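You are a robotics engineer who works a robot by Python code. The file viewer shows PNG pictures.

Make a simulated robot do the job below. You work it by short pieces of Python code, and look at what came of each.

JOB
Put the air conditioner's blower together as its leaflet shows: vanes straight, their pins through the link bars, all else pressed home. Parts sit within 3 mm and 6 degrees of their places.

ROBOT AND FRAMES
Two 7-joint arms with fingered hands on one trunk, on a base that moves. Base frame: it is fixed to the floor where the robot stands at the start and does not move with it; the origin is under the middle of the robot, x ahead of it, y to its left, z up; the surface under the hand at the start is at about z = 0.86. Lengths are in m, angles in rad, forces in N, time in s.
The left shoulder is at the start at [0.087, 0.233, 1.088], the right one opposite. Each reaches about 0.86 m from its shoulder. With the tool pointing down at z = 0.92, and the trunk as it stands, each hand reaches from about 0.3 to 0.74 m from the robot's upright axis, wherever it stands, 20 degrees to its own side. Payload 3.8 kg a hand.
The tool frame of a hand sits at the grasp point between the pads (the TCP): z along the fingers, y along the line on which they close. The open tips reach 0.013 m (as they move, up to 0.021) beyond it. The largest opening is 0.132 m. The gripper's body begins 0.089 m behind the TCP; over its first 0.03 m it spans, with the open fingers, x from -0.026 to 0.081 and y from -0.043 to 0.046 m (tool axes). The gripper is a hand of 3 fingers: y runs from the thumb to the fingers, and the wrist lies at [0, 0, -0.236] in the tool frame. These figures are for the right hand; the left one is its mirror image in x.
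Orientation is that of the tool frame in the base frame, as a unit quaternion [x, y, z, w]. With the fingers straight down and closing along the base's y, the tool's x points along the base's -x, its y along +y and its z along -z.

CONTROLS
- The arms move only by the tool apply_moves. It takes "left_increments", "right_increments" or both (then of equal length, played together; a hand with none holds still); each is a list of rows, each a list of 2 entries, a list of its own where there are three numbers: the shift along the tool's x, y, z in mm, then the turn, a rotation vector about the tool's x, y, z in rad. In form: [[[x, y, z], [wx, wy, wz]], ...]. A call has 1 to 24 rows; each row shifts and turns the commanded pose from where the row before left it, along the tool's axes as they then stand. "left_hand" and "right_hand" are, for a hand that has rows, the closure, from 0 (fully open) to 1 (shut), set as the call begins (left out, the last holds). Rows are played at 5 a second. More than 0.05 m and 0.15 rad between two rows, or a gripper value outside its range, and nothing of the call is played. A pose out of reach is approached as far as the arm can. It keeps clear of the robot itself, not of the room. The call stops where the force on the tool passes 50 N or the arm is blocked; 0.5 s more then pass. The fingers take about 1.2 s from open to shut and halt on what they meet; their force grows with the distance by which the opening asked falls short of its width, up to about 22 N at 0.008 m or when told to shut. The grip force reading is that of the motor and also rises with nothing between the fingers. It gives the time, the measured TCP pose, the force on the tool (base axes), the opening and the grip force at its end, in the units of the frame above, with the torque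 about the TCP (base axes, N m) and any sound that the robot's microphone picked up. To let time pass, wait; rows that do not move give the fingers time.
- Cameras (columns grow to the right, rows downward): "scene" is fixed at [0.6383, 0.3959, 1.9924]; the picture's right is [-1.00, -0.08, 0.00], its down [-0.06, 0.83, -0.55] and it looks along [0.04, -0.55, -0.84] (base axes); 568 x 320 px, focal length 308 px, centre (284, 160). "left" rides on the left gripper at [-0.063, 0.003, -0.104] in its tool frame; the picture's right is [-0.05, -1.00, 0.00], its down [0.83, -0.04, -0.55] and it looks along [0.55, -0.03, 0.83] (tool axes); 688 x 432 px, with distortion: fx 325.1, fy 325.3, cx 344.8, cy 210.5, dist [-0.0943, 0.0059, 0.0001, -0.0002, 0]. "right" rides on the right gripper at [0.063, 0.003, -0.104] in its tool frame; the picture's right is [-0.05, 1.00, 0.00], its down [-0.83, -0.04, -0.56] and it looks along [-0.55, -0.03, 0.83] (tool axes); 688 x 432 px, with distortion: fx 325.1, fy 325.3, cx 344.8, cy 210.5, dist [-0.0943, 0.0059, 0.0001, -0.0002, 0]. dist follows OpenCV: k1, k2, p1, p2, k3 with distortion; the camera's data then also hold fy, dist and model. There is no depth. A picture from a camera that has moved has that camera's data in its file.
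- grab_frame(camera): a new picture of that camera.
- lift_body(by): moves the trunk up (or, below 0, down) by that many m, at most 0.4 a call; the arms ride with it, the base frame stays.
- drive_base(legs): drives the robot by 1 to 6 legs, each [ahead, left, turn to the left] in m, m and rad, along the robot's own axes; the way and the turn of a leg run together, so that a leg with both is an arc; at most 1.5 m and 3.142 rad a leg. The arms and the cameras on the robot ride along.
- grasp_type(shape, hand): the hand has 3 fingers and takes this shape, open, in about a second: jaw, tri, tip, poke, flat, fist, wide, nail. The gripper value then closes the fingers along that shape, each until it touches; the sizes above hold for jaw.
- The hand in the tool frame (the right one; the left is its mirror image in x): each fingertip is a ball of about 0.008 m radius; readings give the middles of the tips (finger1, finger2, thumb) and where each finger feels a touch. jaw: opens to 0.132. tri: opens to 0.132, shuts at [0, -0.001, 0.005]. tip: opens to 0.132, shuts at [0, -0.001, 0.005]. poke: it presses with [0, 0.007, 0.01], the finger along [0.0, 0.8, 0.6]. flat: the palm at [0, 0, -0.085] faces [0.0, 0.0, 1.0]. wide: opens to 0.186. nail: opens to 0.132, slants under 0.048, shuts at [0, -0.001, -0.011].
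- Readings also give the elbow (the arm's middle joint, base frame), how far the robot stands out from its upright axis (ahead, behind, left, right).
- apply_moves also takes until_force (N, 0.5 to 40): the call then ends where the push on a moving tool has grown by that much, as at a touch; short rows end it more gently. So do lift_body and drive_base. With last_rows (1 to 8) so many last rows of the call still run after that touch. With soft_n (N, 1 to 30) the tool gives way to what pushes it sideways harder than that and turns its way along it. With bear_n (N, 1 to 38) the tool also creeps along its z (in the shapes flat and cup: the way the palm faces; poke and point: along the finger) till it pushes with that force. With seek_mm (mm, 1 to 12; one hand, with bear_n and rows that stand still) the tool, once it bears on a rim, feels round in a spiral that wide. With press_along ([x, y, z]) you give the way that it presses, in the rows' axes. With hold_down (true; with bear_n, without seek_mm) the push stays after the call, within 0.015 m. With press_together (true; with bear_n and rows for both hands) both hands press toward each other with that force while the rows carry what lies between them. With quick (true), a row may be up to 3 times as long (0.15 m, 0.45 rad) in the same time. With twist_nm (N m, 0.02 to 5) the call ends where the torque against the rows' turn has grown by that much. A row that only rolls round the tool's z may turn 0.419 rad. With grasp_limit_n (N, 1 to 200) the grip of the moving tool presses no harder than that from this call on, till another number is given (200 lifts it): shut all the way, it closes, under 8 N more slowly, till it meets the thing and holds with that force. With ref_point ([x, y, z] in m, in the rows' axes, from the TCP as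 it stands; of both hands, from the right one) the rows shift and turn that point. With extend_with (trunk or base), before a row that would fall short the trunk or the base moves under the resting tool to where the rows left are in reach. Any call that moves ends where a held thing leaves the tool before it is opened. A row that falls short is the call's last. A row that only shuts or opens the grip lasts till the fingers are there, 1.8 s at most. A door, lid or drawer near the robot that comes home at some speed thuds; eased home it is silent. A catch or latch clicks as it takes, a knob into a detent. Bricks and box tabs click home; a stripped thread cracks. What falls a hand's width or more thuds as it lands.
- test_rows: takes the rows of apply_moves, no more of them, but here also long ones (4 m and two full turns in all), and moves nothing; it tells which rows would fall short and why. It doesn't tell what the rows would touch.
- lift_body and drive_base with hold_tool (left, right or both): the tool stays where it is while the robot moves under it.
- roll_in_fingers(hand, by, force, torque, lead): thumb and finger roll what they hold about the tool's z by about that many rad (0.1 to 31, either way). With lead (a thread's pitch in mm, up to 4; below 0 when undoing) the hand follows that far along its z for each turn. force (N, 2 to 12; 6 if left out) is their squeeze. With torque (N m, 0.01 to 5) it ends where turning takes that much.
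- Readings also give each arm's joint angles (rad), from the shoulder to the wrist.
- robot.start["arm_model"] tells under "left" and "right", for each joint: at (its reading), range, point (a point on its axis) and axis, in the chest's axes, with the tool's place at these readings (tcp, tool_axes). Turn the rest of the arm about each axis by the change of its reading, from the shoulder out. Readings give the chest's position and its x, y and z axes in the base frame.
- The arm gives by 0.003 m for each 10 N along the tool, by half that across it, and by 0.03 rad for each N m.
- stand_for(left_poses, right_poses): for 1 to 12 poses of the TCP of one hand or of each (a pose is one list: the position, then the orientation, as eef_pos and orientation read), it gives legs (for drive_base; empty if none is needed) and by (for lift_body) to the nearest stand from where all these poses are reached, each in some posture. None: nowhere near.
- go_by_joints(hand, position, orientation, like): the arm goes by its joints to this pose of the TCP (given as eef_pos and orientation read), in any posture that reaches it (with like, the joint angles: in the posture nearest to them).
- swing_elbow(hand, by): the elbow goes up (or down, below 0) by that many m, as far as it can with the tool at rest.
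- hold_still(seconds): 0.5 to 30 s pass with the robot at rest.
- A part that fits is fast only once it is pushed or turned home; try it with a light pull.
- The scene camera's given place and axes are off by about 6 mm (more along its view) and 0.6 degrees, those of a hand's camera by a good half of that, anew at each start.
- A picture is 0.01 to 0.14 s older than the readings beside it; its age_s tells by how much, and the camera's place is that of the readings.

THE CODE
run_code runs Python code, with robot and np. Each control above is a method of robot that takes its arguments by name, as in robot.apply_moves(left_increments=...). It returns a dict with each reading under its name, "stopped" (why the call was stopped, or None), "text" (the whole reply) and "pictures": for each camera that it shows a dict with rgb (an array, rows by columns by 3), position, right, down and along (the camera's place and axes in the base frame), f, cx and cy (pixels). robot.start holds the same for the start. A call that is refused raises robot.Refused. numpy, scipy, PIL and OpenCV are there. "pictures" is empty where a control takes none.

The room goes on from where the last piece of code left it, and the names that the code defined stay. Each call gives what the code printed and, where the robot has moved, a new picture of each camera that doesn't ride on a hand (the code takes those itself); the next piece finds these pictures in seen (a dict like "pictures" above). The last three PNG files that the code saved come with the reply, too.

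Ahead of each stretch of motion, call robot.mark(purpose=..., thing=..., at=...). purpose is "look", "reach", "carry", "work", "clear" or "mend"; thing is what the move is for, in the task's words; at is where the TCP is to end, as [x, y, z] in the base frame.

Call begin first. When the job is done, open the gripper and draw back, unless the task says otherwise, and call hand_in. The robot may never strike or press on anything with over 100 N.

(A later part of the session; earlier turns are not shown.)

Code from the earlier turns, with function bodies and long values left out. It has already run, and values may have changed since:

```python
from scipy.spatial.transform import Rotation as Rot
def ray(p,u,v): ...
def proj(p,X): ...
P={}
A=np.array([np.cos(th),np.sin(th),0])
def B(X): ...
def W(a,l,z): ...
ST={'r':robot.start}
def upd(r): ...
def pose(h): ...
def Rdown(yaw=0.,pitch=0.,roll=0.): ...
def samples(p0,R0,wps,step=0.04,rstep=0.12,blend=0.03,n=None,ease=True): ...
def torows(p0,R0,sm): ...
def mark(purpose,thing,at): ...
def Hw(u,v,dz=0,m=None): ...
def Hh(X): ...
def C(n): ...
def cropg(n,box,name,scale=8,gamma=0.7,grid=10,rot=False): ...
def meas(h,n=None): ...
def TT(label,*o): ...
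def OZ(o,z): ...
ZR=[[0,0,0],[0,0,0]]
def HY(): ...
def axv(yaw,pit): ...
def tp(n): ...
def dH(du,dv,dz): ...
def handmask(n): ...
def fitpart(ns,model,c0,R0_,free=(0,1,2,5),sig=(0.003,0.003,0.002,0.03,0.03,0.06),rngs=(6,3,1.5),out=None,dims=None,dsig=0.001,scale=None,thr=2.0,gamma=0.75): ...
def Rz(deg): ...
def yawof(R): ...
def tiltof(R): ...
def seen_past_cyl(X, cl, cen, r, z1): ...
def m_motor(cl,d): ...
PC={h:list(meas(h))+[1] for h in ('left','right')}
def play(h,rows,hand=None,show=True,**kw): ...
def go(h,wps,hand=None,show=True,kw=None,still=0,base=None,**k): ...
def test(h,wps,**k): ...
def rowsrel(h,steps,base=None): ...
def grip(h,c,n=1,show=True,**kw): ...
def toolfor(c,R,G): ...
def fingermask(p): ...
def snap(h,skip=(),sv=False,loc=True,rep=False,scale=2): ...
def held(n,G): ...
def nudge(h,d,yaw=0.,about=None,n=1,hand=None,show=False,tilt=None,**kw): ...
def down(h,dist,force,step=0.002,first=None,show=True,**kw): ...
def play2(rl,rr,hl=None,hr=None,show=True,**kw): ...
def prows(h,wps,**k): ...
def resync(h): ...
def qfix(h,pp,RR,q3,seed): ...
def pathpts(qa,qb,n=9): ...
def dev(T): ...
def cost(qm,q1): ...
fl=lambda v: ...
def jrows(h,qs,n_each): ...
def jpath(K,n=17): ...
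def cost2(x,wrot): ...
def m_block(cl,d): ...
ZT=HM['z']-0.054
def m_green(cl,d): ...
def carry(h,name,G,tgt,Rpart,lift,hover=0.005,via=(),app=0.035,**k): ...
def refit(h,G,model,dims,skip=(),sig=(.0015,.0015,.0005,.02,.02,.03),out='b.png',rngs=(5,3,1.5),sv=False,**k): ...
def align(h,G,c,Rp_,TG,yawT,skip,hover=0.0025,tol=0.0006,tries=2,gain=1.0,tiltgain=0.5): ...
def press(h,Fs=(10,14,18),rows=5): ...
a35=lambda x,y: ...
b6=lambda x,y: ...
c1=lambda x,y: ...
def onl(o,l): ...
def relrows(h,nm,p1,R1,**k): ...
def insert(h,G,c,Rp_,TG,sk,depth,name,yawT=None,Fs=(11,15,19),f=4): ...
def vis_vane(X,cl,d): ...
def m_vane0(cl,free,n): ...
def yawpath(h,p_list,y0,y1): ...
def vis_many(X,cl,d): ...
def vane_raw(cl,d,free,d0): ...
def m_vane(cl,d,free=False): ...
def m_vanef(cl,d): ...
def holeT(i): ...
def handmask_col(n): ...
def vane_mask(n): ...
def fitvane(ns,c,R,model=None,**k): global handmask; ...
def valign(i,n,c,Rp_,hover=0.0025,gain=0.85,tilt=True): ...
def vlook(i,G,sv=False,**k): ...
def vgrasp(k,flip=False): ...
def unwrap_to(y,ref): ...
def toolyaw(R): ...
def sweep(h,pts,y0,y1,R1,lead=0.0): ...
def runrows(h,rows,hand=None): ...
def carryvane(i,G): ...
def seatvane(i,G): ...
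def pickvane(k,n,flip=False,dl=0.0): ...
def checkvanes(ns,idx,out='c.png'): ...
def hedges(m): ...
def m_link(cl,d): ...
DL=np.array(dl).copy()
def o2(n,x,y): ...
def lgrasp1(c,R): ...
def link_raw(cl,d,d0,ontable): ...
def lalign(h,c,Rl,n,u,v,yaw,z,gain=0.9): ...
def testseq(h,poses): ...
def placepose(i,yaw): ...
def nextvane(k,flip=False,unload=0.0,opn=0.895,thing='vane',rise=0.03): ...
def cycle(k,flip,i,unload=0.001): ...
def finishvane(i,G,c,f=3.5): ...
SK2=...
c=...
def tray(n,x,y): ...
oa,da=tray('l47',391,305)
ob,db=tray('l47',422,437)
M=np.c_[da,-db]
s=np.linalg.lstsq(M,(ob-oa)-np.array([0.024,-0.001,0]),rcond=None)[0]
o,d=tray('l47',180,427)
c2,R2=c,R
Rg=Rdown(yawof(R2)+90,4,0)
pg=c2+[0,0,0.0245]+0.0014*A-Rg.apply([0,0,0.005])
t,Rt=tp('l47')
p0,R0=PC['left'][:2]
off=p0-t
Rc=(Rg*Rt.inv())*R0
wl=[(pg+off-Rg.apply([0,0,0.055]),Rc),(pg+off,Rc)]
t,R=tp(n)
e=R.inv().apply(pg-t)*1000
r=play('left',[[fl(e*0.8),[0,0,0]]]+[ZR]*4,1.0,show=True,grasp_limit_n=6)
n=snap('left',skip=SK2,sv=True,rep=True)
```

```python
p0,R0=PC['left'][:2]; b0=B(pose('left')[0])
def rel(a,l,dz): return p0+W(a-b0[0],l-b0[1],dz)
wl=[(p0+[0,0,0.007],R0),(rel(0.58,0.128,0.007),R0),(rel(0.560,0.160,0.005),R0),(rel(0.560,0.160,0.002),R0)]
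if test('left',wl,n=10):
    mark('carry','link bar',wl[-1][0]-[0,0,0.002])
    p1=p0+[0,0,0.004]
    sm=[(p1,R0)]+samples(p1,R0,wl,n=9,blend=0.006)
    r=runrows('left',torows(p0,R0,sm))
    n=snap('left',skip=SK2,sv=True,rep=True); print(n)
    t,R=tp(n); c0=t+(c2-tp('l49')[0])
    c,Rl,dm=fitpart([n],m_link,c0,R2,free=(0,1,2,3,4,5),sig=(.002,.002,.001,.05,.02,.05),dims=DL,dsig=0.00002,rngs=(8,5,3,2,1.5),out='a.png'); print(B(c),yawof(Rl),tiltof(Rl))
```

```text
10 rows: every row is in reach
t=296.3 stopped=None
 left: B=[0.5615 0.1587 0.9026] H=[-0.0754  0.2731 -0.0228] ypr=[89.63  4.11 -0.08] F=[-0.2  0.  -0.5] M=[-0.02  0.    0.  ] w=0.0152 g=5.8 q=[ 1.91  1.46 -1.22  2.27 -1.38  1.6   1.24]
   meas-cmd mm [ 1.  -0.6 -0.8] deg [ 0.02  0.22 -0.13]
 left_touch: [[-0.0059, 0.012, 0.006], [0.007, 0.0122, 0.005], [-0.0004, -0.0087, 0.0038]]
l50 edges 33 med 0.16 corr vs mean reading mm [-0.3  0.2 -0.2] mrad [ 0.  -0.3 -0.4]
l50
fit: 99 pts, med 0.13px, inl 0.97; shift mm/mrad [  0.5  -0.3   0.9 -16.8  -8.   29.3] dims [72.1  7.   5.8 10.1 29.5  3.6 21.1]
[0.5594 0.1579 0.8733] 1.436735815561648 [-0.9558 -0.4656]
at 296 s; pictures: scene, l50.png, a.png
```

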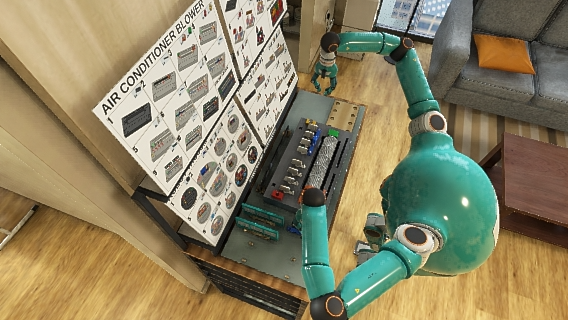

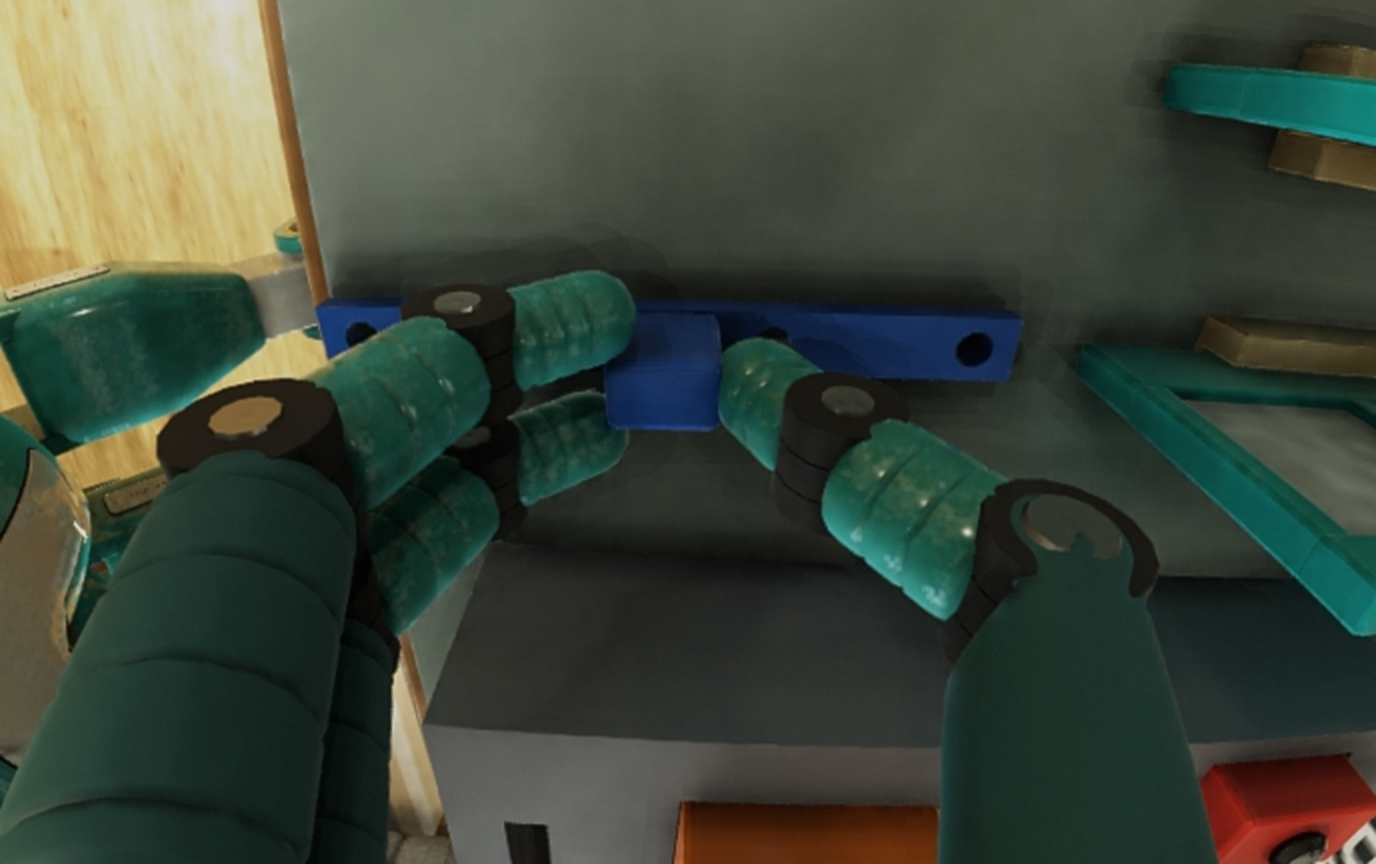

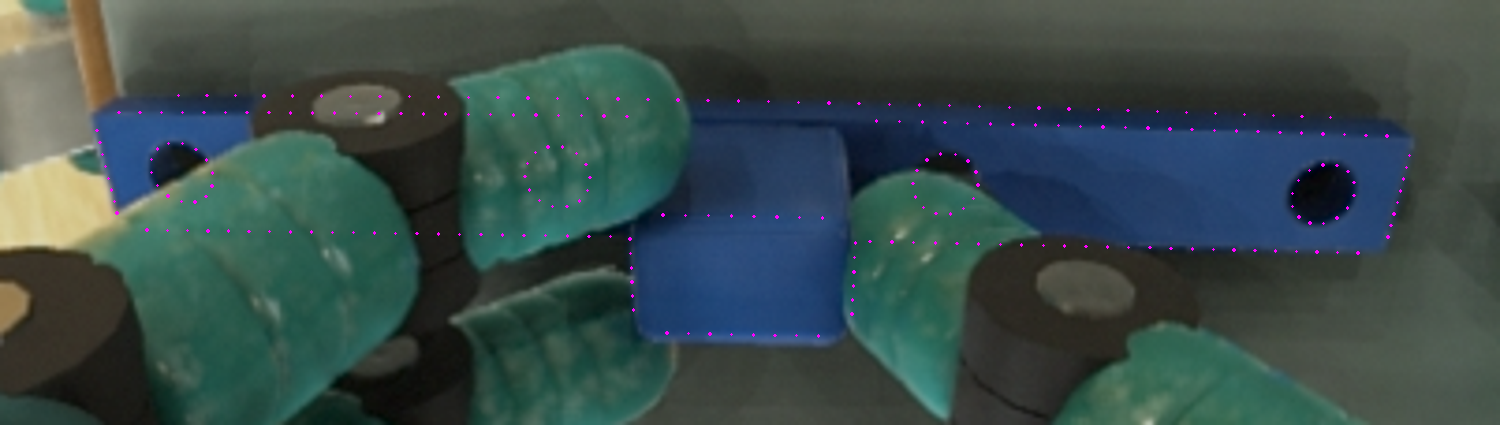

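```python
c3=np.r_[c[:2],ZT]; R3=Rz(yawof(Rl))
mark('carry','link bar',pose('left')[0]-[0,0,0.0015])
r=play('left',rowsrel('left',[np.array([0,0,-0.0015])]),show=False); print(r['left_ft_force'])
Rg=Rdown(yawof(R3)+180); pg=c3+[0,0,0.0245]-Rg.apply([0,0,0.005])
t,Rt=meas('left'); p0,R0=PC['left'][:2]; off=p0-t; off[2]=0
rows=[ZR]+prows('left',[(pg+off+[0,0,0.002],Rdown(135)),(pg+off,Rg)],rstep=0.14,blend=0.0)
tr=robot.test_rows(left_increments=rows); print(len(rows),tr['text'][:100])
if 'every row' in tr['text']:
    mark('reach','link bar',pg)
    r=play('left',rows,0.74)
    n=snap('left',skip=SK2,sv=True,rep=True); print(n)
    c,Rl,dm=fitpart([n],m_link,c3,R3,free=(0,1,5),sig=(.002,.002,.001,.05,.02,.05),dims=DL,dsig=0.00002,rngs=(6,3,2,1.5),out='a.png'); print(B(c),yawof(Rl),tiltof(Rl))
```

```text
[-1.0, 0.2, -0.6]
14 every row is in reach
left fingertips at the last pose, as now bent (base frame): [[0.565, -0.007, 0
t=300.7 stopped=None
 left: B=[0.5581 0.1595 0.9001] H=[-0.0788  0.2738 -0.0253] ypr=[-178.39    0.13   -0.1 ] F=[-0.3  0.6  0.7] M=[-0.01  0.02  0.02] w=0.0343 g=0.1 q=[ 1.93  1.52 -1.28  2.28 -1.35  1.5   2.79]
   meas-cmd mm [-0.7  1.3 -0.8] deg [0.1  0.13 0.17]
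l51 edges 4 med 0.11 corr vs mean reading mm [ 0.   0.1 -0.1] mrad [ 0. -0. -0.]
l51
fit: 144 pts, med 0.26px, inl 0.90; shift mm/mrad [0.7 0.5 3.8] dims [72.1  7.   5.8 10.1 29.5  3.6 21.1]
[0.56   0.1585 0.8714] 1.654597360248221 [0. 0.]
at 301 s; pictures: scene, l51.png, a.png
```

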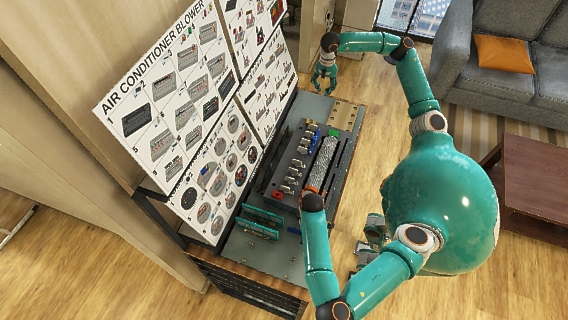

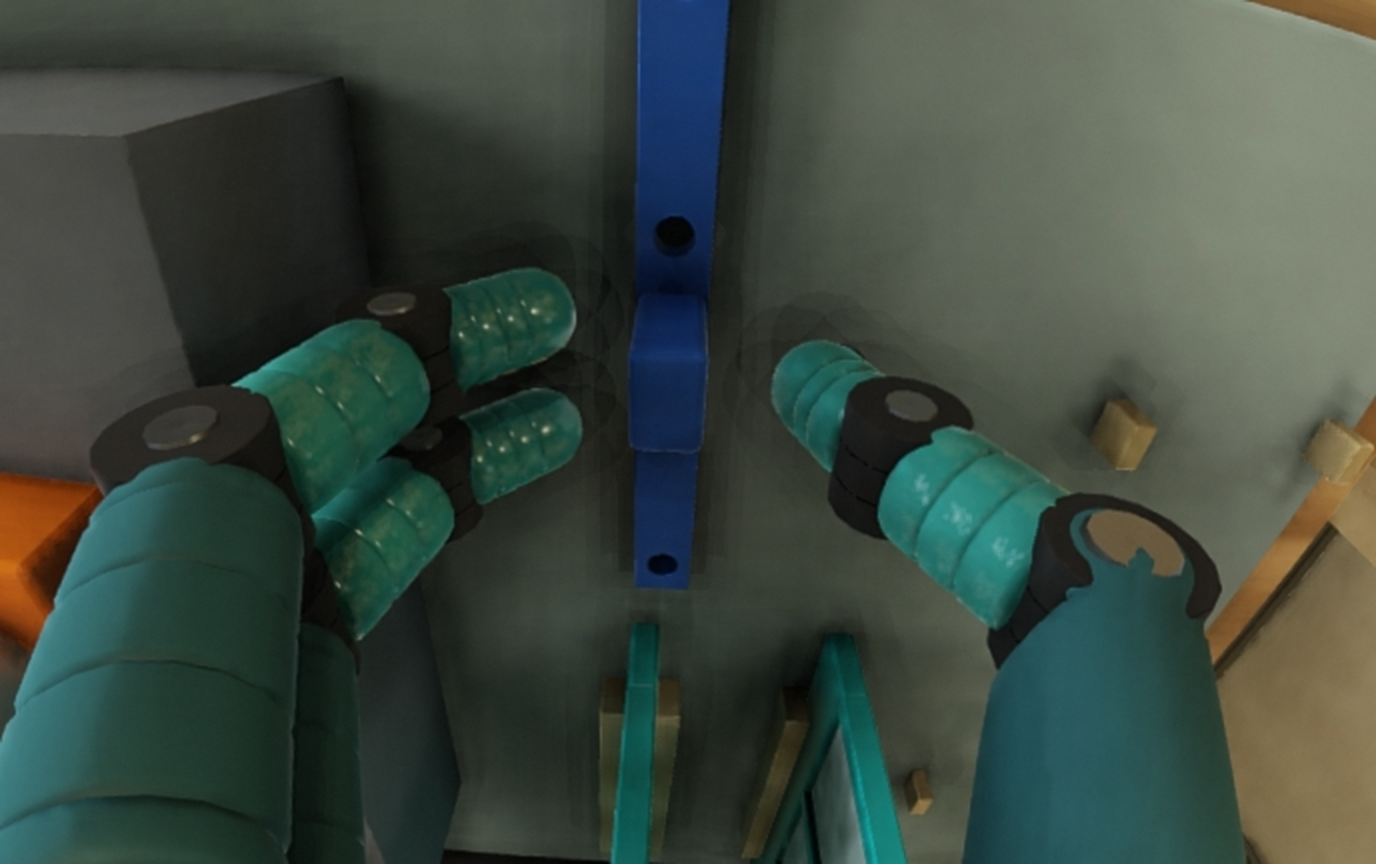

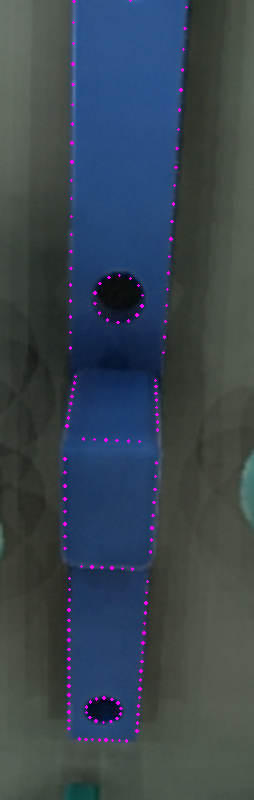

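```python
c3,R3=c,Rl; pg=c3+[0,0,0.0245]-Rg.apply([0,0,0.005]); t,R=tp('l51'); e=R.inv().apply(pg-t)*1000; print(np.round(e,1))
r=play('left',[[fl(e*0.8),[0,0,0]]]+[ZR]*3,1.0,show=True,grasp_limit_n=14); print(r['left_fingertips'])
n=snap('left',skip=SK2,sv=True,rep=True); print(n)
c,Rl,dm=fitpart([n],m_link,c3,R3,free=(0,1,2,3,4,5),sig=(.002,.002,.001,.05,.02,.05),dims=DL,dsig=0.00002,rngs=(8,5,3,2,1.5),out='a.png')
t,R=tp(n); G=(R.inv().apply(c-t),R.inv()*Rl); print(B(c),yawof(Rl),tiltof(Rl),G[0])
pins=checkvanes(['l47'],[4,5,6,7],out='c.png')
```

```text
[ 1.4  0.8 -1. ]
t=302.0 stopped=None
 left: B=[0.5596 0.1596 0.9019] H=[-0.0773  0.2738 -0.0235] ypr=[-178.51    0.01   -0.11] F=[0.6 0.3 0.9] M=[ 0.    0.   -0.01] w=0.0072 g=0.1 q=[ 1.93  1.52 -1.27  2.27 -1.35  1.51  2.79]
   meas-cmd mm [-0.3  1.9  0.2] deg [0.11 0.02 0.05]
 left_mean force: [0.02, 0.36, -0.3] | left_touch: [[-0.0104, 0.0073, 0.0062], [0.0091, 0.0074, 0.0054], [-0.0002, -0.006, 0.005]] | right_mean force: [0.04, 0.15, 0.22]
[[-0.0119, 0.0138, 0.0055], [0.0116, 0.0137, 0.0045], [-0.0001, -0.0131, 0.0048]]
l52 edges 4 med 0.12 corr vs mean reading mm [-0.2  0.1 -0.1] mrad [ 0.  -0.  -0.1]
l52
fit: 132 pts, med 0.13px, inl 0.92; shift mm/mrad [ -1.5   0.1   1.7 -15.1   2.2   0.1] dims [72.1  7.   5.8 10.1 29.5  3.6 21.1]
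[0.5585 0.1586 0.8731] 1.65694948136215 [-0.8678  0.0982] [-0.0005  0.0003  0.0286]
fit: 90 pts, med 0.25px, inl 0.87; shift mm/mrad [-0.1 -0.   1.2 13.8] dims [  2.1  16.3 -27.5  46.   11.8  33.5   5.1  14.   29.    2.8   8.9  10.5]
  vane 4 off [  0.1   0.  -10. ] yaw 0.8 pin [0.019  0.0326 0.004 ] dv mm -0.4
fit: 85 pts, med 0.20px, inl 0.85; shift mm/mrad [-0.4  0.2  1.2 12.7] dims [  2.1  16.3 -27.5  46.   11.8  33.5   5.1  14.   29.    2.8   8.9  10.5]
  vane 5 off [  0.4  -0.2 -10. ] yaw 0.7 pin [0.0194 0.0745 0.004 ] dv mm -0.6
fit: 104 pts, med 0.23px, inl 0.87; shift mm/mrad [ 0.   0.3  1.7 14.1] dims [  2.1  16.3 -27.5  46.   11.8  33.5   5.1  14.   29.    2.8   8.9  10.5]
  vane 6 off [-0.  -0.3 -9.5] yaw 0.8 pin [0.0189 0.1164 0.0045] dv mm -0.7
fit: 117 pts, med 0.27px, inl 0.91; shift mm/mrad [-0.8 -0.2  1.3 10.7] dims [  2.1  16.3 -27.5  46.   11.8  33.5   5.1  14.   29.    2.8   8.9  10.5]
  vane 7 off [ 0.8  0.2 -9.9] yaw 0.6 pin [0.0197 0.1591 0.0041] dv mm -0.1
at 302 s; pictures: scene, l52.png, a.png, c.png
```

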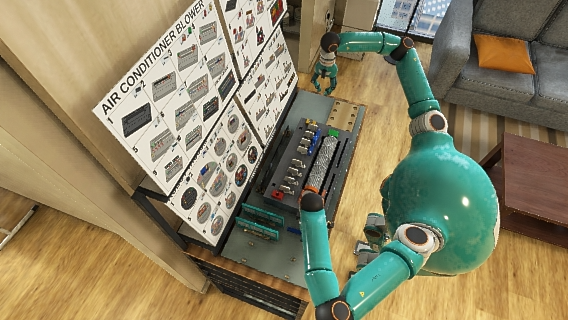

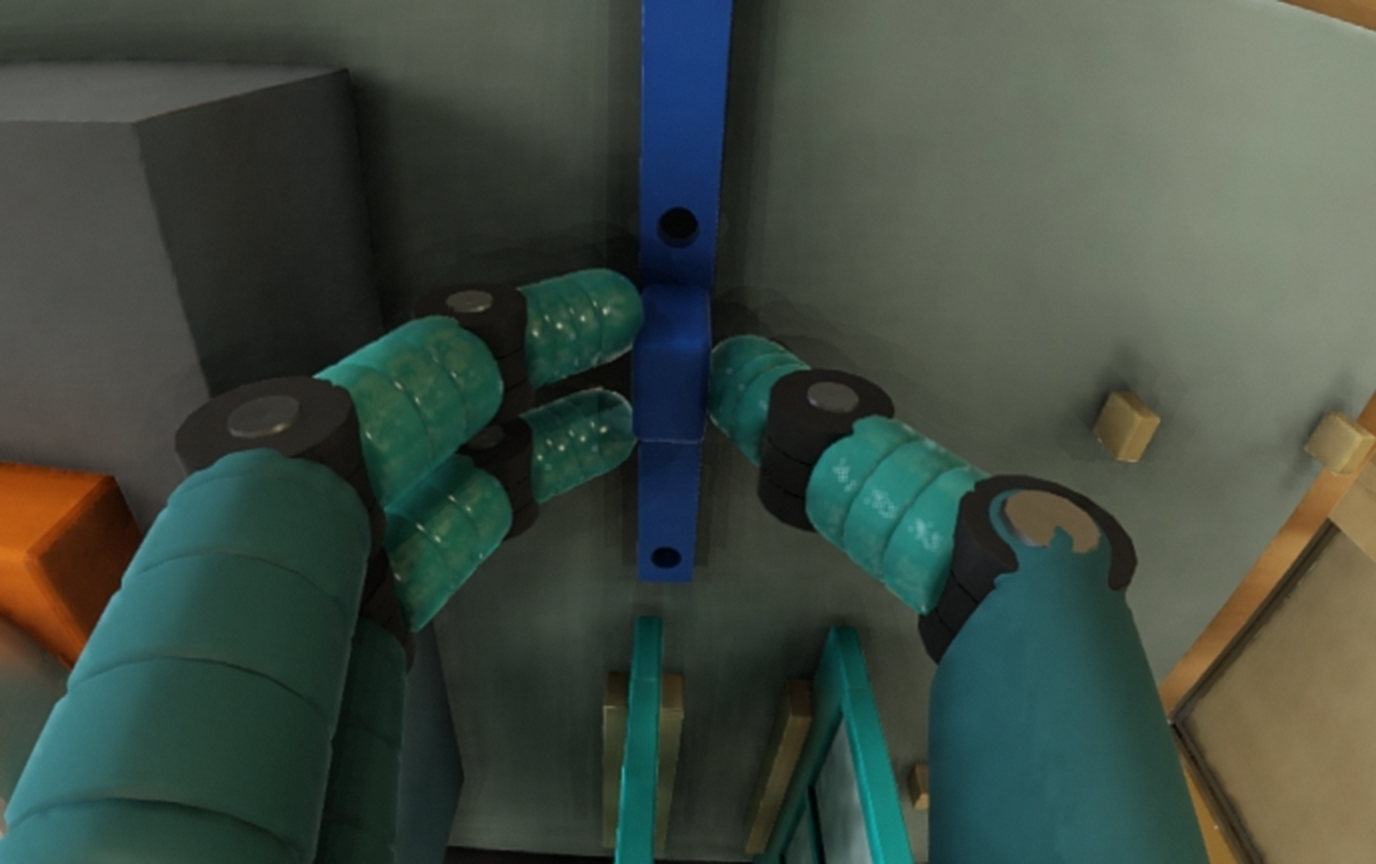

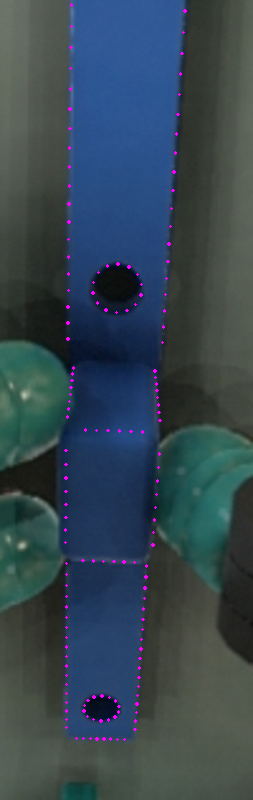

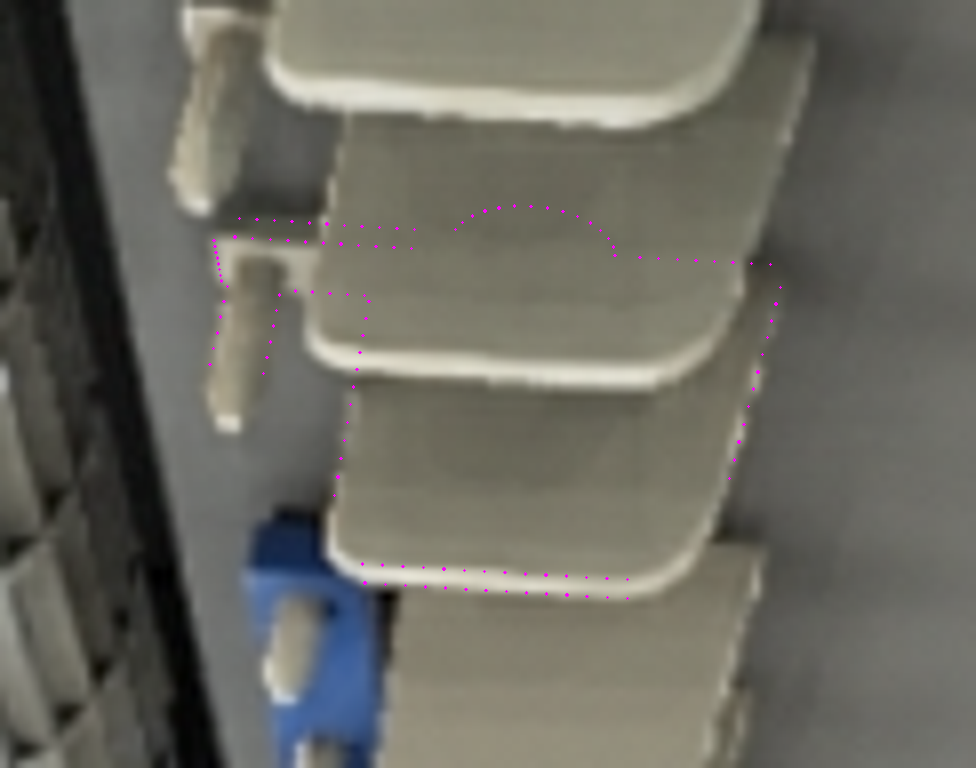

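```python
r=upd(robot.hold_still(seconds=0.5)); print(r['left_width'],r['left_grip_force'],r.get('left_touch'))
if r['left_grip_force']>6:
    n=snap('left',skip=SK2); c,Rl=held(n,G)
    c,Rl,dm=fitpart([n],m_link,c,Rl,free=(0,1,2,3,4,5),sig=(.002,.002,.001,.05,.02,.05),dims=DL,dsig=0.00002,rngs=(6,3,2,1.5),out=None)
    t,R=tp(n); G=(R.inv().apply(c-t),R.inv()*Rl); print(B(c),yawof(Rl),tiltof(Rl),G[0])
    VC2=0.0958; TL=Hw(0.0192,VC2,0.0035); RL=Rz(HY()-90)
    r=carry('left','link bar',G,TL,RL,lift=1.008,hover=0.023,app=0.028)
    if r is not None:
        n,c,Rl,G=refit('left',G,m_link,DL,skip=SK2,sig=(.001,.001,.001,.03,.02,.03),rngs=(4,2.5,1.5),sv=True); print(n,G[0])
        print('bar holes',[np.round(Hh(c+Rl.apply([x*DL[6],0,0]))*1000,1) for x in (3,1,-1,-3)])
        pins=checkvanes([n],[4,6,7],out=None)
```

```text
0.0082 10.4 [[-0.0108, 0.007, 0.0053], [0.0097, 0.0083, 0.0043], [-0.0003, -0.0057, 0.0036]]
fit: 130 pts, med 0.13px, inl 0.95; shift mm/mrad [ -0.3   0.3   0.7  26.6   0.3 -42.4] dims [72.1  7.   5.8 10.1 29.5  3.6 21.1]
[0.5582 0.1588 0.8738] -0.770176174130032 [0.6595 0.1452] [-0.0008  0.      0.0279]
20 rows: every row is in reach
t=307.6 stopped=None
 left: B=[ 0.6501 -0.0224  0.9791] H=[0.0197 0.0953 0.0537] ypr=[90.23 -0.32  0.53] F=[ 0.1  0.2 -0.4] M=[-0.02  0.   -0.02] w=0.0078 g=9.5 q=[ 2.17  0.87 -1.22  1.67 -1.31  1.72  1.31]
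   meas-cmd mm [ 0.3  0.3 -0.7] deg [-0.26  0.03  0.1 ]
 left_touch: [[-0.0102, 0.007, 0.0045], [0.0088, 0.0079, 0.0057], [-0.0004, -0.0061, 0.0038]]
l54 edges 161 med 0.1 corr vs mean reading mm [-0.3 -0.1  0.1] mrad [ 0.2  0.3 -0.3]
fit: 76 pts, med 0.24px, inl 0.80; shift mm/mrad [  0.5   1.2   0.1  38.  -22.7  -4.9] dims [72.1  7.   5.8 10.1 29.5  3.6 21.1]
 part [0.0197 0.0952 0.0254] yaw -90.26 tilt [-1.6027 -2.0406]
l54 [-0.0002 -0.0011  0.0278]
bar holes [array([19.4, 32. , 27.1]), array([19.6, 74.1, 25.9]), array([ 19.8, 116.3,  24.8]), array([ 20. , 158.5,  23.7])]
fit: 69 pts, med 0.26px, inl 0.88; shift mm/mrad [ -0.2   0.2   0.8 -11.6] dims [  2.1  16.3 -27.5  46.   11.8  33.5   5.1  14.   29.    2.8   8.9  10.5]
  vane 4 off [  0.2  -0.2 -10.4] yaw -0.7 pin [0.0191 0.0332 0.0036] dv mm 0.2
fit: 93 pts, med 0.28px, inl 0.92; shift mm/mrad [-0.1  0.8 -0.1 -8.7] dims [  2.1  16.3 -27.5  46.   11.8  33.5   5.1  14.   29.    2.8   8.9  10.5]
  vane 6 off [  0.1  -0.8 -11.3] yaw -0.5 pin [0.0191 0.1166 0.0027] dv mm -0.6
fit: 13 pts, med 0.24px, inl 1.00; shift mm/mrad [ -0.4  -0.2   0.3 -44. ] dims [  2.1  16.3 -27.5  46.   11.8  33.5   5.1  14.   29.    2.8   8.9  10.5]
  vane 7 off [  0.4   0.2 -10.9] yaw -2.5 pin [0.0194 0.1606 0.0031] dv mm 1.4
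at 308 s; pictures: scene, l54.png, b.png
```

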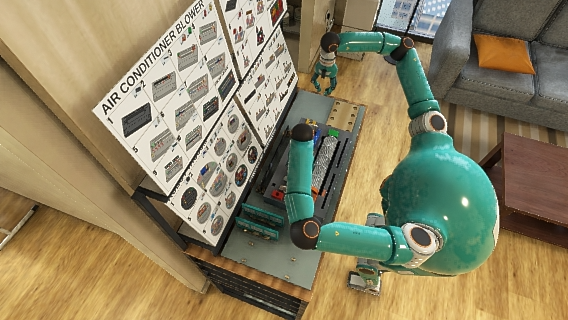

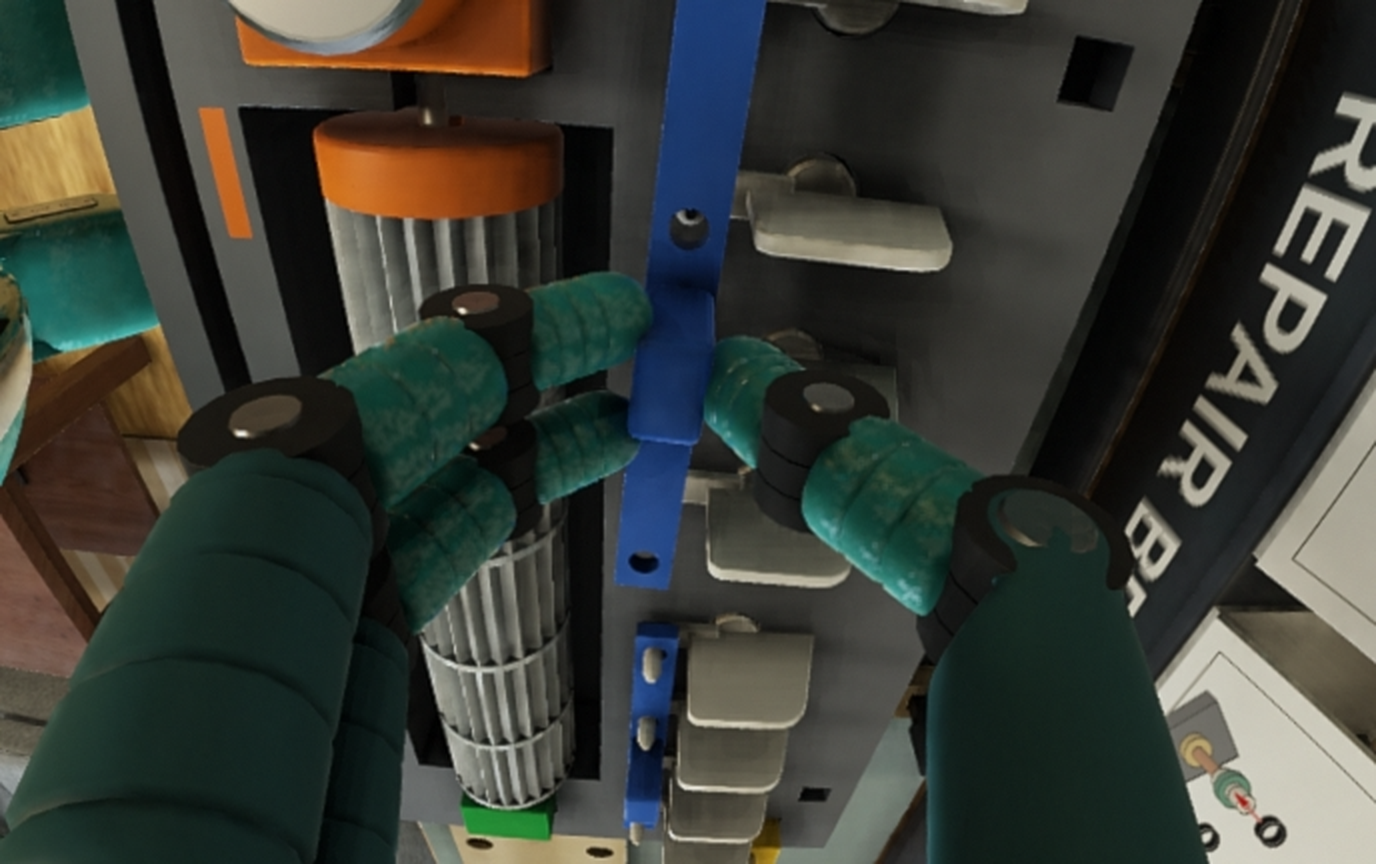

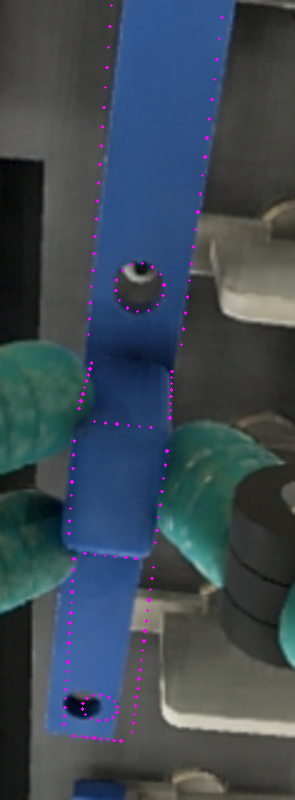

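```python
def bestfit(n,c,Rl,model,dims,yaws=(-4,-2,0,2,4),out='b.png',sig=(.002,.002,.001,.05,.02,.05),rngs=(8,5,3,2,1.5)):
    import io,contextlib,re
    best=None
    for y in yaws:
        f=io.StringIO()
        with contextlib.redirect_stdout(f): cc,RR,_=fitpart([n],model,c,Rot.from_euler('z',np.radians(y))*Rl,free=(0,1,2,3,4,5),sig=sig,dims=dims,dsig=0.00002,rngs=rngs,out=None)
        m=re.search(r'fit: (\d+) pts.*inl ([\d.]+)',f.getvalue()); sc=int(m.group(1))*float(m.group(2))
        if best is None or sc>best[0]: best=(sc,cc,RR)
    cc,RR,_=fitpart([n],model,best[1],best[2],free=(0,1,2,3,4,5),sig=(.0005,.0005,.0005,.01,.005,.01),dims=dims,dsig=0.00002,rngs=(1.5,),out=out)
    t,R=tp(n); print(' part',Hh(cc),'yaw',round(yawof(RR)-HY(),2),'tilt',tiltof(RR)); return cc,RR,(R.inv().apply(cc-t),R.inv()*RR)
c,Rl,G=bestfit('l54',c,Rz(yawof(Rl)),m_link,DL); print(G[0])
print('bar holes',[np.round(Hh(c+Rl.apply([x*DL[6],0,0]))*1000,1) for x in (3,1,-1,-3)]); print(ST['r']['left_fingertips'])
```

```text
fit: 123 pts, med 0.13px, inl 0.95; shift mm/mrad [ 0.   0.  -0.  -0.1 -0.5  0. ] dims [72.1  7.   5.8 10.1 29.5  3.5 21.1]
 part [0.0186 0.0953 0.0254] yaw -92.6 tilt [-1.526  -0.0026]
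[-0.0004 -0.0001  0.0277]
bar holes [array([15.7, 32.1, 27.1]), array([17.6, 74.3, 26. ]), array([ 19.5, 116.4,  24.9]), array([ 21.5, 158.5,  23.7])]
[[-0.0124, 0.0119, 0.005], [0.0112, 0.0136, 0.0049], [-0.0006, -0.013, 0.0037]]
at 308 s; pictures: b.png
```

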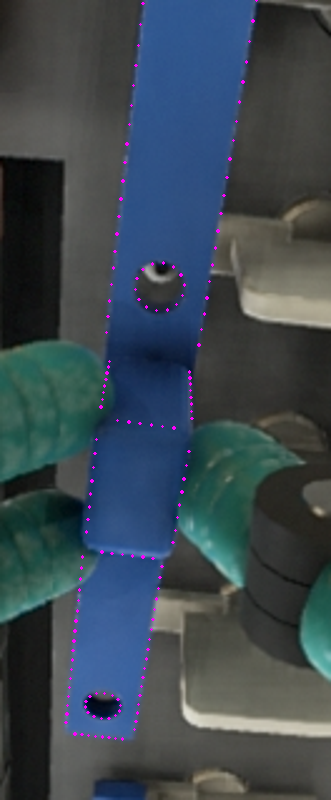

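```python
mark('carry','link bar',pose('left')[0]-[0,0,0.022])
lalign('left',c,Rl,'l54',0.0192,0.0959,-90.0,0.0238,gain=0.9)
n=snap('left',skip=SK2,sv=True,rep=True); c,Rl=held(n,G); G0=G
c,Rl,G=bestfit(n,c,Rl,m_link,DL,yaws=(-2,0,2),sig=(.001,.001,.0005,.02,.01,.03),rngs=(5,3,1.5)); print(G[0],np.degrees((G[1]*G0[1].inv()).as_rotvec()))
print('bar holes',[np.round(Hh(c+Rl.apply([x*DL[6],0,0]))*1000,1) for x in (3,1,-1,-3)]); print(ST['r']['left_fingertips'])
```

```text
l55 edges 149 med 0.1 corr vs mean reading mm [-0.9  0.2  0. ] mrad [-0.3  0.8 -0.7]
fit: 124 pts, med 0.20px, inl 0.94; shift mm/mrad [-0.  -0.   0.   0.1  0.5  0. ] dims [72.1  7.   5.8 10.1 29.5  3.5 21.1]
 part [0.019  0.0958 0.0257] yaw -90.19 tilt [ 0.5241 -0.4322]
[-0.0006 -0.0002  0.0279] [ 0.2917 -0.6849  0.258 ]
bar holes [array([18.8, 32.5, 25.1]), array([19. , 74.7, 25.5]), array([ 19.1, 116.9,  25.9]), array([ 19.2, 159.1,  26.3])]
[[-0.0124, 0.0119, 0.005], [0.012, 0.0139, 0.0047], [-0.0006, -0.013, 0.0037]]
at 308 s; pictures: scene, l55.png, b.png
```

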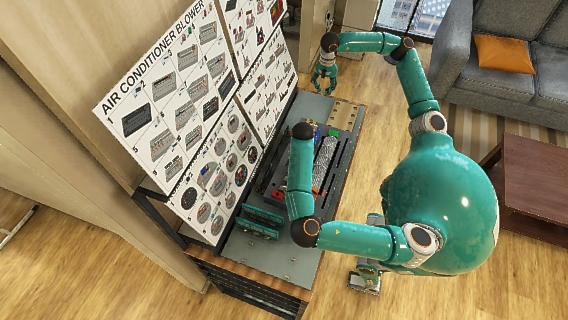

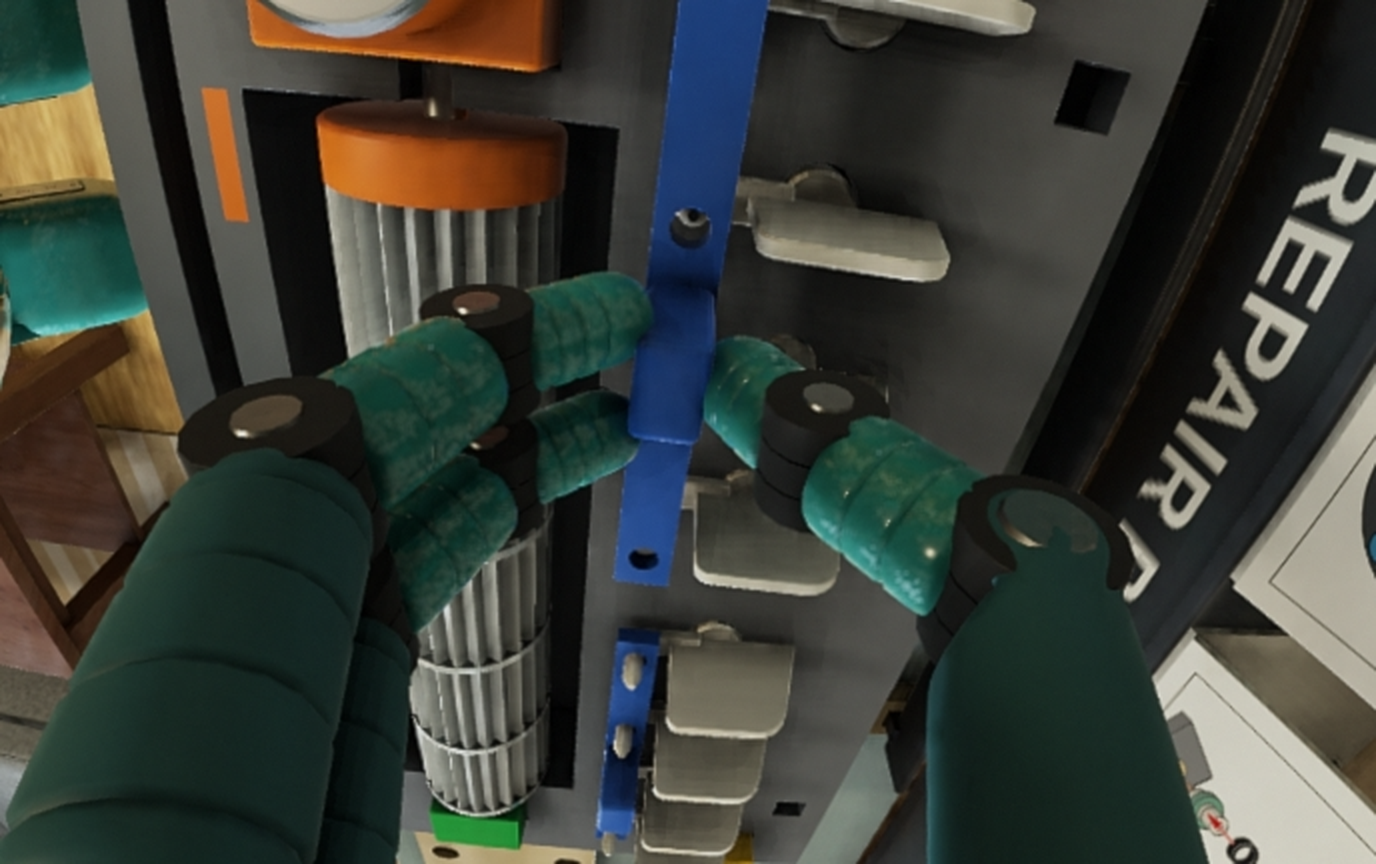

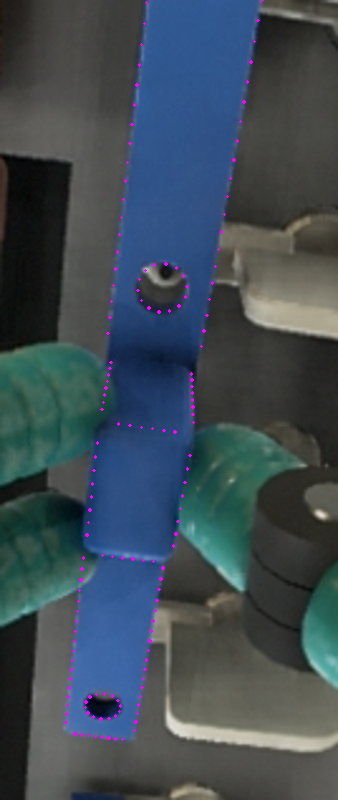

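```python
r=down('left',Hh(c)[2]-0.0025,3,step=0.003)
n=snap('left',skip=SK2,sv=True,rep=True); cc,RR=held(n,G); print(n,Hh(cc),yawof(RR)-HY(),tiltof(RR))
```

```text
t=310.6 stopped=stopped in row 8 (left hand): the force on the tool changed by as much as was asked; the commanded pose now lies on the row's line, as far along as the tool got
 left: B=[ 0.6505 -0.0248  0.9587] H=[0.0202 0.0929 0.0333] ypr=[92.75  1.11  0.29] F=[ 0.9 -1.   0.1] M=[-0.02  0.    0.03] w=0.0069 g=11.4 q=[ 2.14  0.86 -1.24  1.69 -1.34  1.7   1.37]
   meas-cmd mm [-0.1 -2.1  3.8] deg [ 0.   -0.19 -0.01]
 left_touch: [[-0.0107, 0.0056, 0.0055], [0.0089, 0.0083, 0.0048], [-0.0012, -0.0052, 0.005]] | stopped in row 8 (left hand): the force on the tool changed by as much as was asked; the commanded pose now lies on the row's line, as far along as the tool got
l56 edges 125 med 0.11 corr vs mean reading mm [-1.1  0.3 -0.2] mrad [-0.5  0.9  0.5]
l56 [0.0185 0.095  0.0054] -90.24896801518992 [ 0.5394 -0.4524]
at 311 s; pictures: scene, l56.png
```

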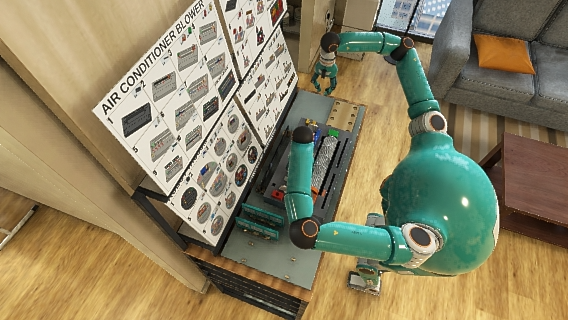

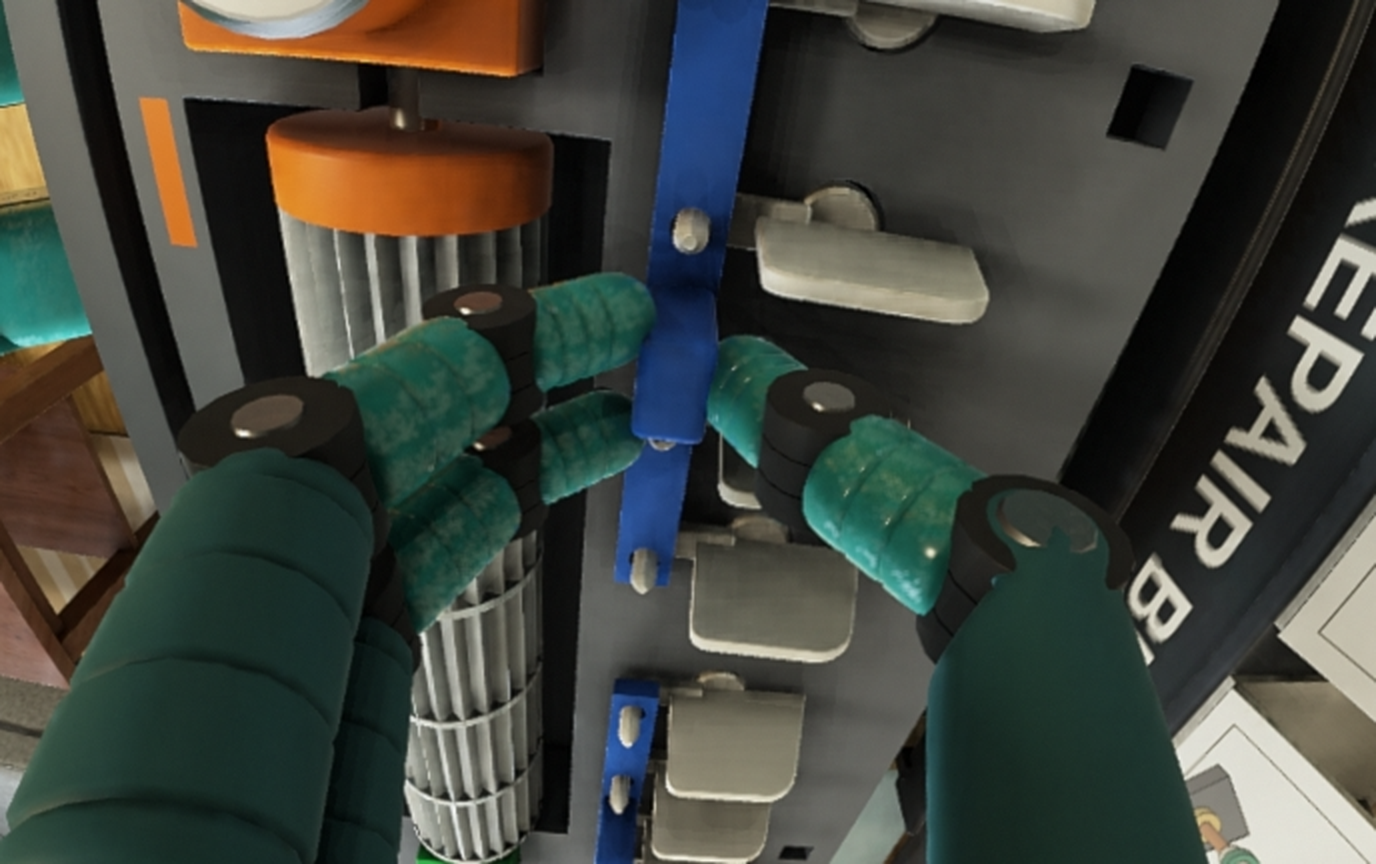

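```python
mark('work','link bar',pose('left')[0]-[0,0,0.002])
r=play('left',rowsrel('left',[dH(0.0003,0.001,0)])+[ZR]*3,bear_n=6,show=False); print(B(np.array(r['left_ft_force'])),B(np.array(r['left_moment'])),r.get('heard'))
n=snap('left',skip=SK2,sv=False,rep=True); cc,RR=held(n,G); print(n,Hh(cc),yawof(RR)-HY(),tiltof(RR))
pins=checkvanes([n],[3,4,6],out=None)
lp=W(0.93,0.17,1.27)
for m in P:
    if P[m].get('cam') in ('left','right'):
        cam=C(m); d=(lp-cam['position'])@np.array(cam['along'])
        if d>0.05:
            uv=proj(cam,np.array([lp]))[0]
            if 0<uv[0]<688 and 0<uv[1]<432: print(m,np.round(uv),round(d,2),end=' | ')
```

```text
[ 0.3952 -2.1734  6.1   ] [-0.0043 -0.0219  0.02  ] None
l57 edges 123 med 0.11 corr vs mean reading mm [-0.4 -0.  -0.9] mrad [ 0.4  0.5 -0.1]
l57 [0.0182 0.0957 0.0044] -90.30371529521409 [ 0.3204 -0.5731]
fit: 105 pts, med 0.20px, inl 0.87; shift mm/mrad [-0.5  0.1  1.1 34.7] dims [  2.1  16.3 -27.5  46.   11.8  33.5   5.1  14.   29.    2.8   8.9  10.5]
  vane 3 off [  0.5  -0.1 -10.1] yaw 2.0 pin [ 0.0195 -0.0342  0.0039] dv mm -1.1
fit: 91 pts, med 0.26px, inl 0.74; shift mm/mrad [  0.9   0.1   1.3 -17. ] dims [  2.1  16.3 -27.5  46.   11.8  33.5   5.1  14.   29.    2.8   8.9  10.5]
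  vane 4 off [-0.9 -0.1 -9.9] yaw -1.0 pin [0.0181 0.0334 0.0041] dv mm 0.4
fit: 102 pts, med 0.25px, inl 0.77; shift mm/mrad [  0.4   0.7   0.3 -13.4] dims [  2.1  16.3 -27.5  46.   11.8  33.5   5.1  14.   29.    2.8   8.9  10.5]
  vane 6 off [ -0.4  -0.7 -10.9] yaw -0.8 pin [0.0186 0.1168 0.0031] dv mm -0.4
l3 [236. 346.] 0.28 | l4 [209. 177.] 0.25 |
at 312 s; pictures: scene
```

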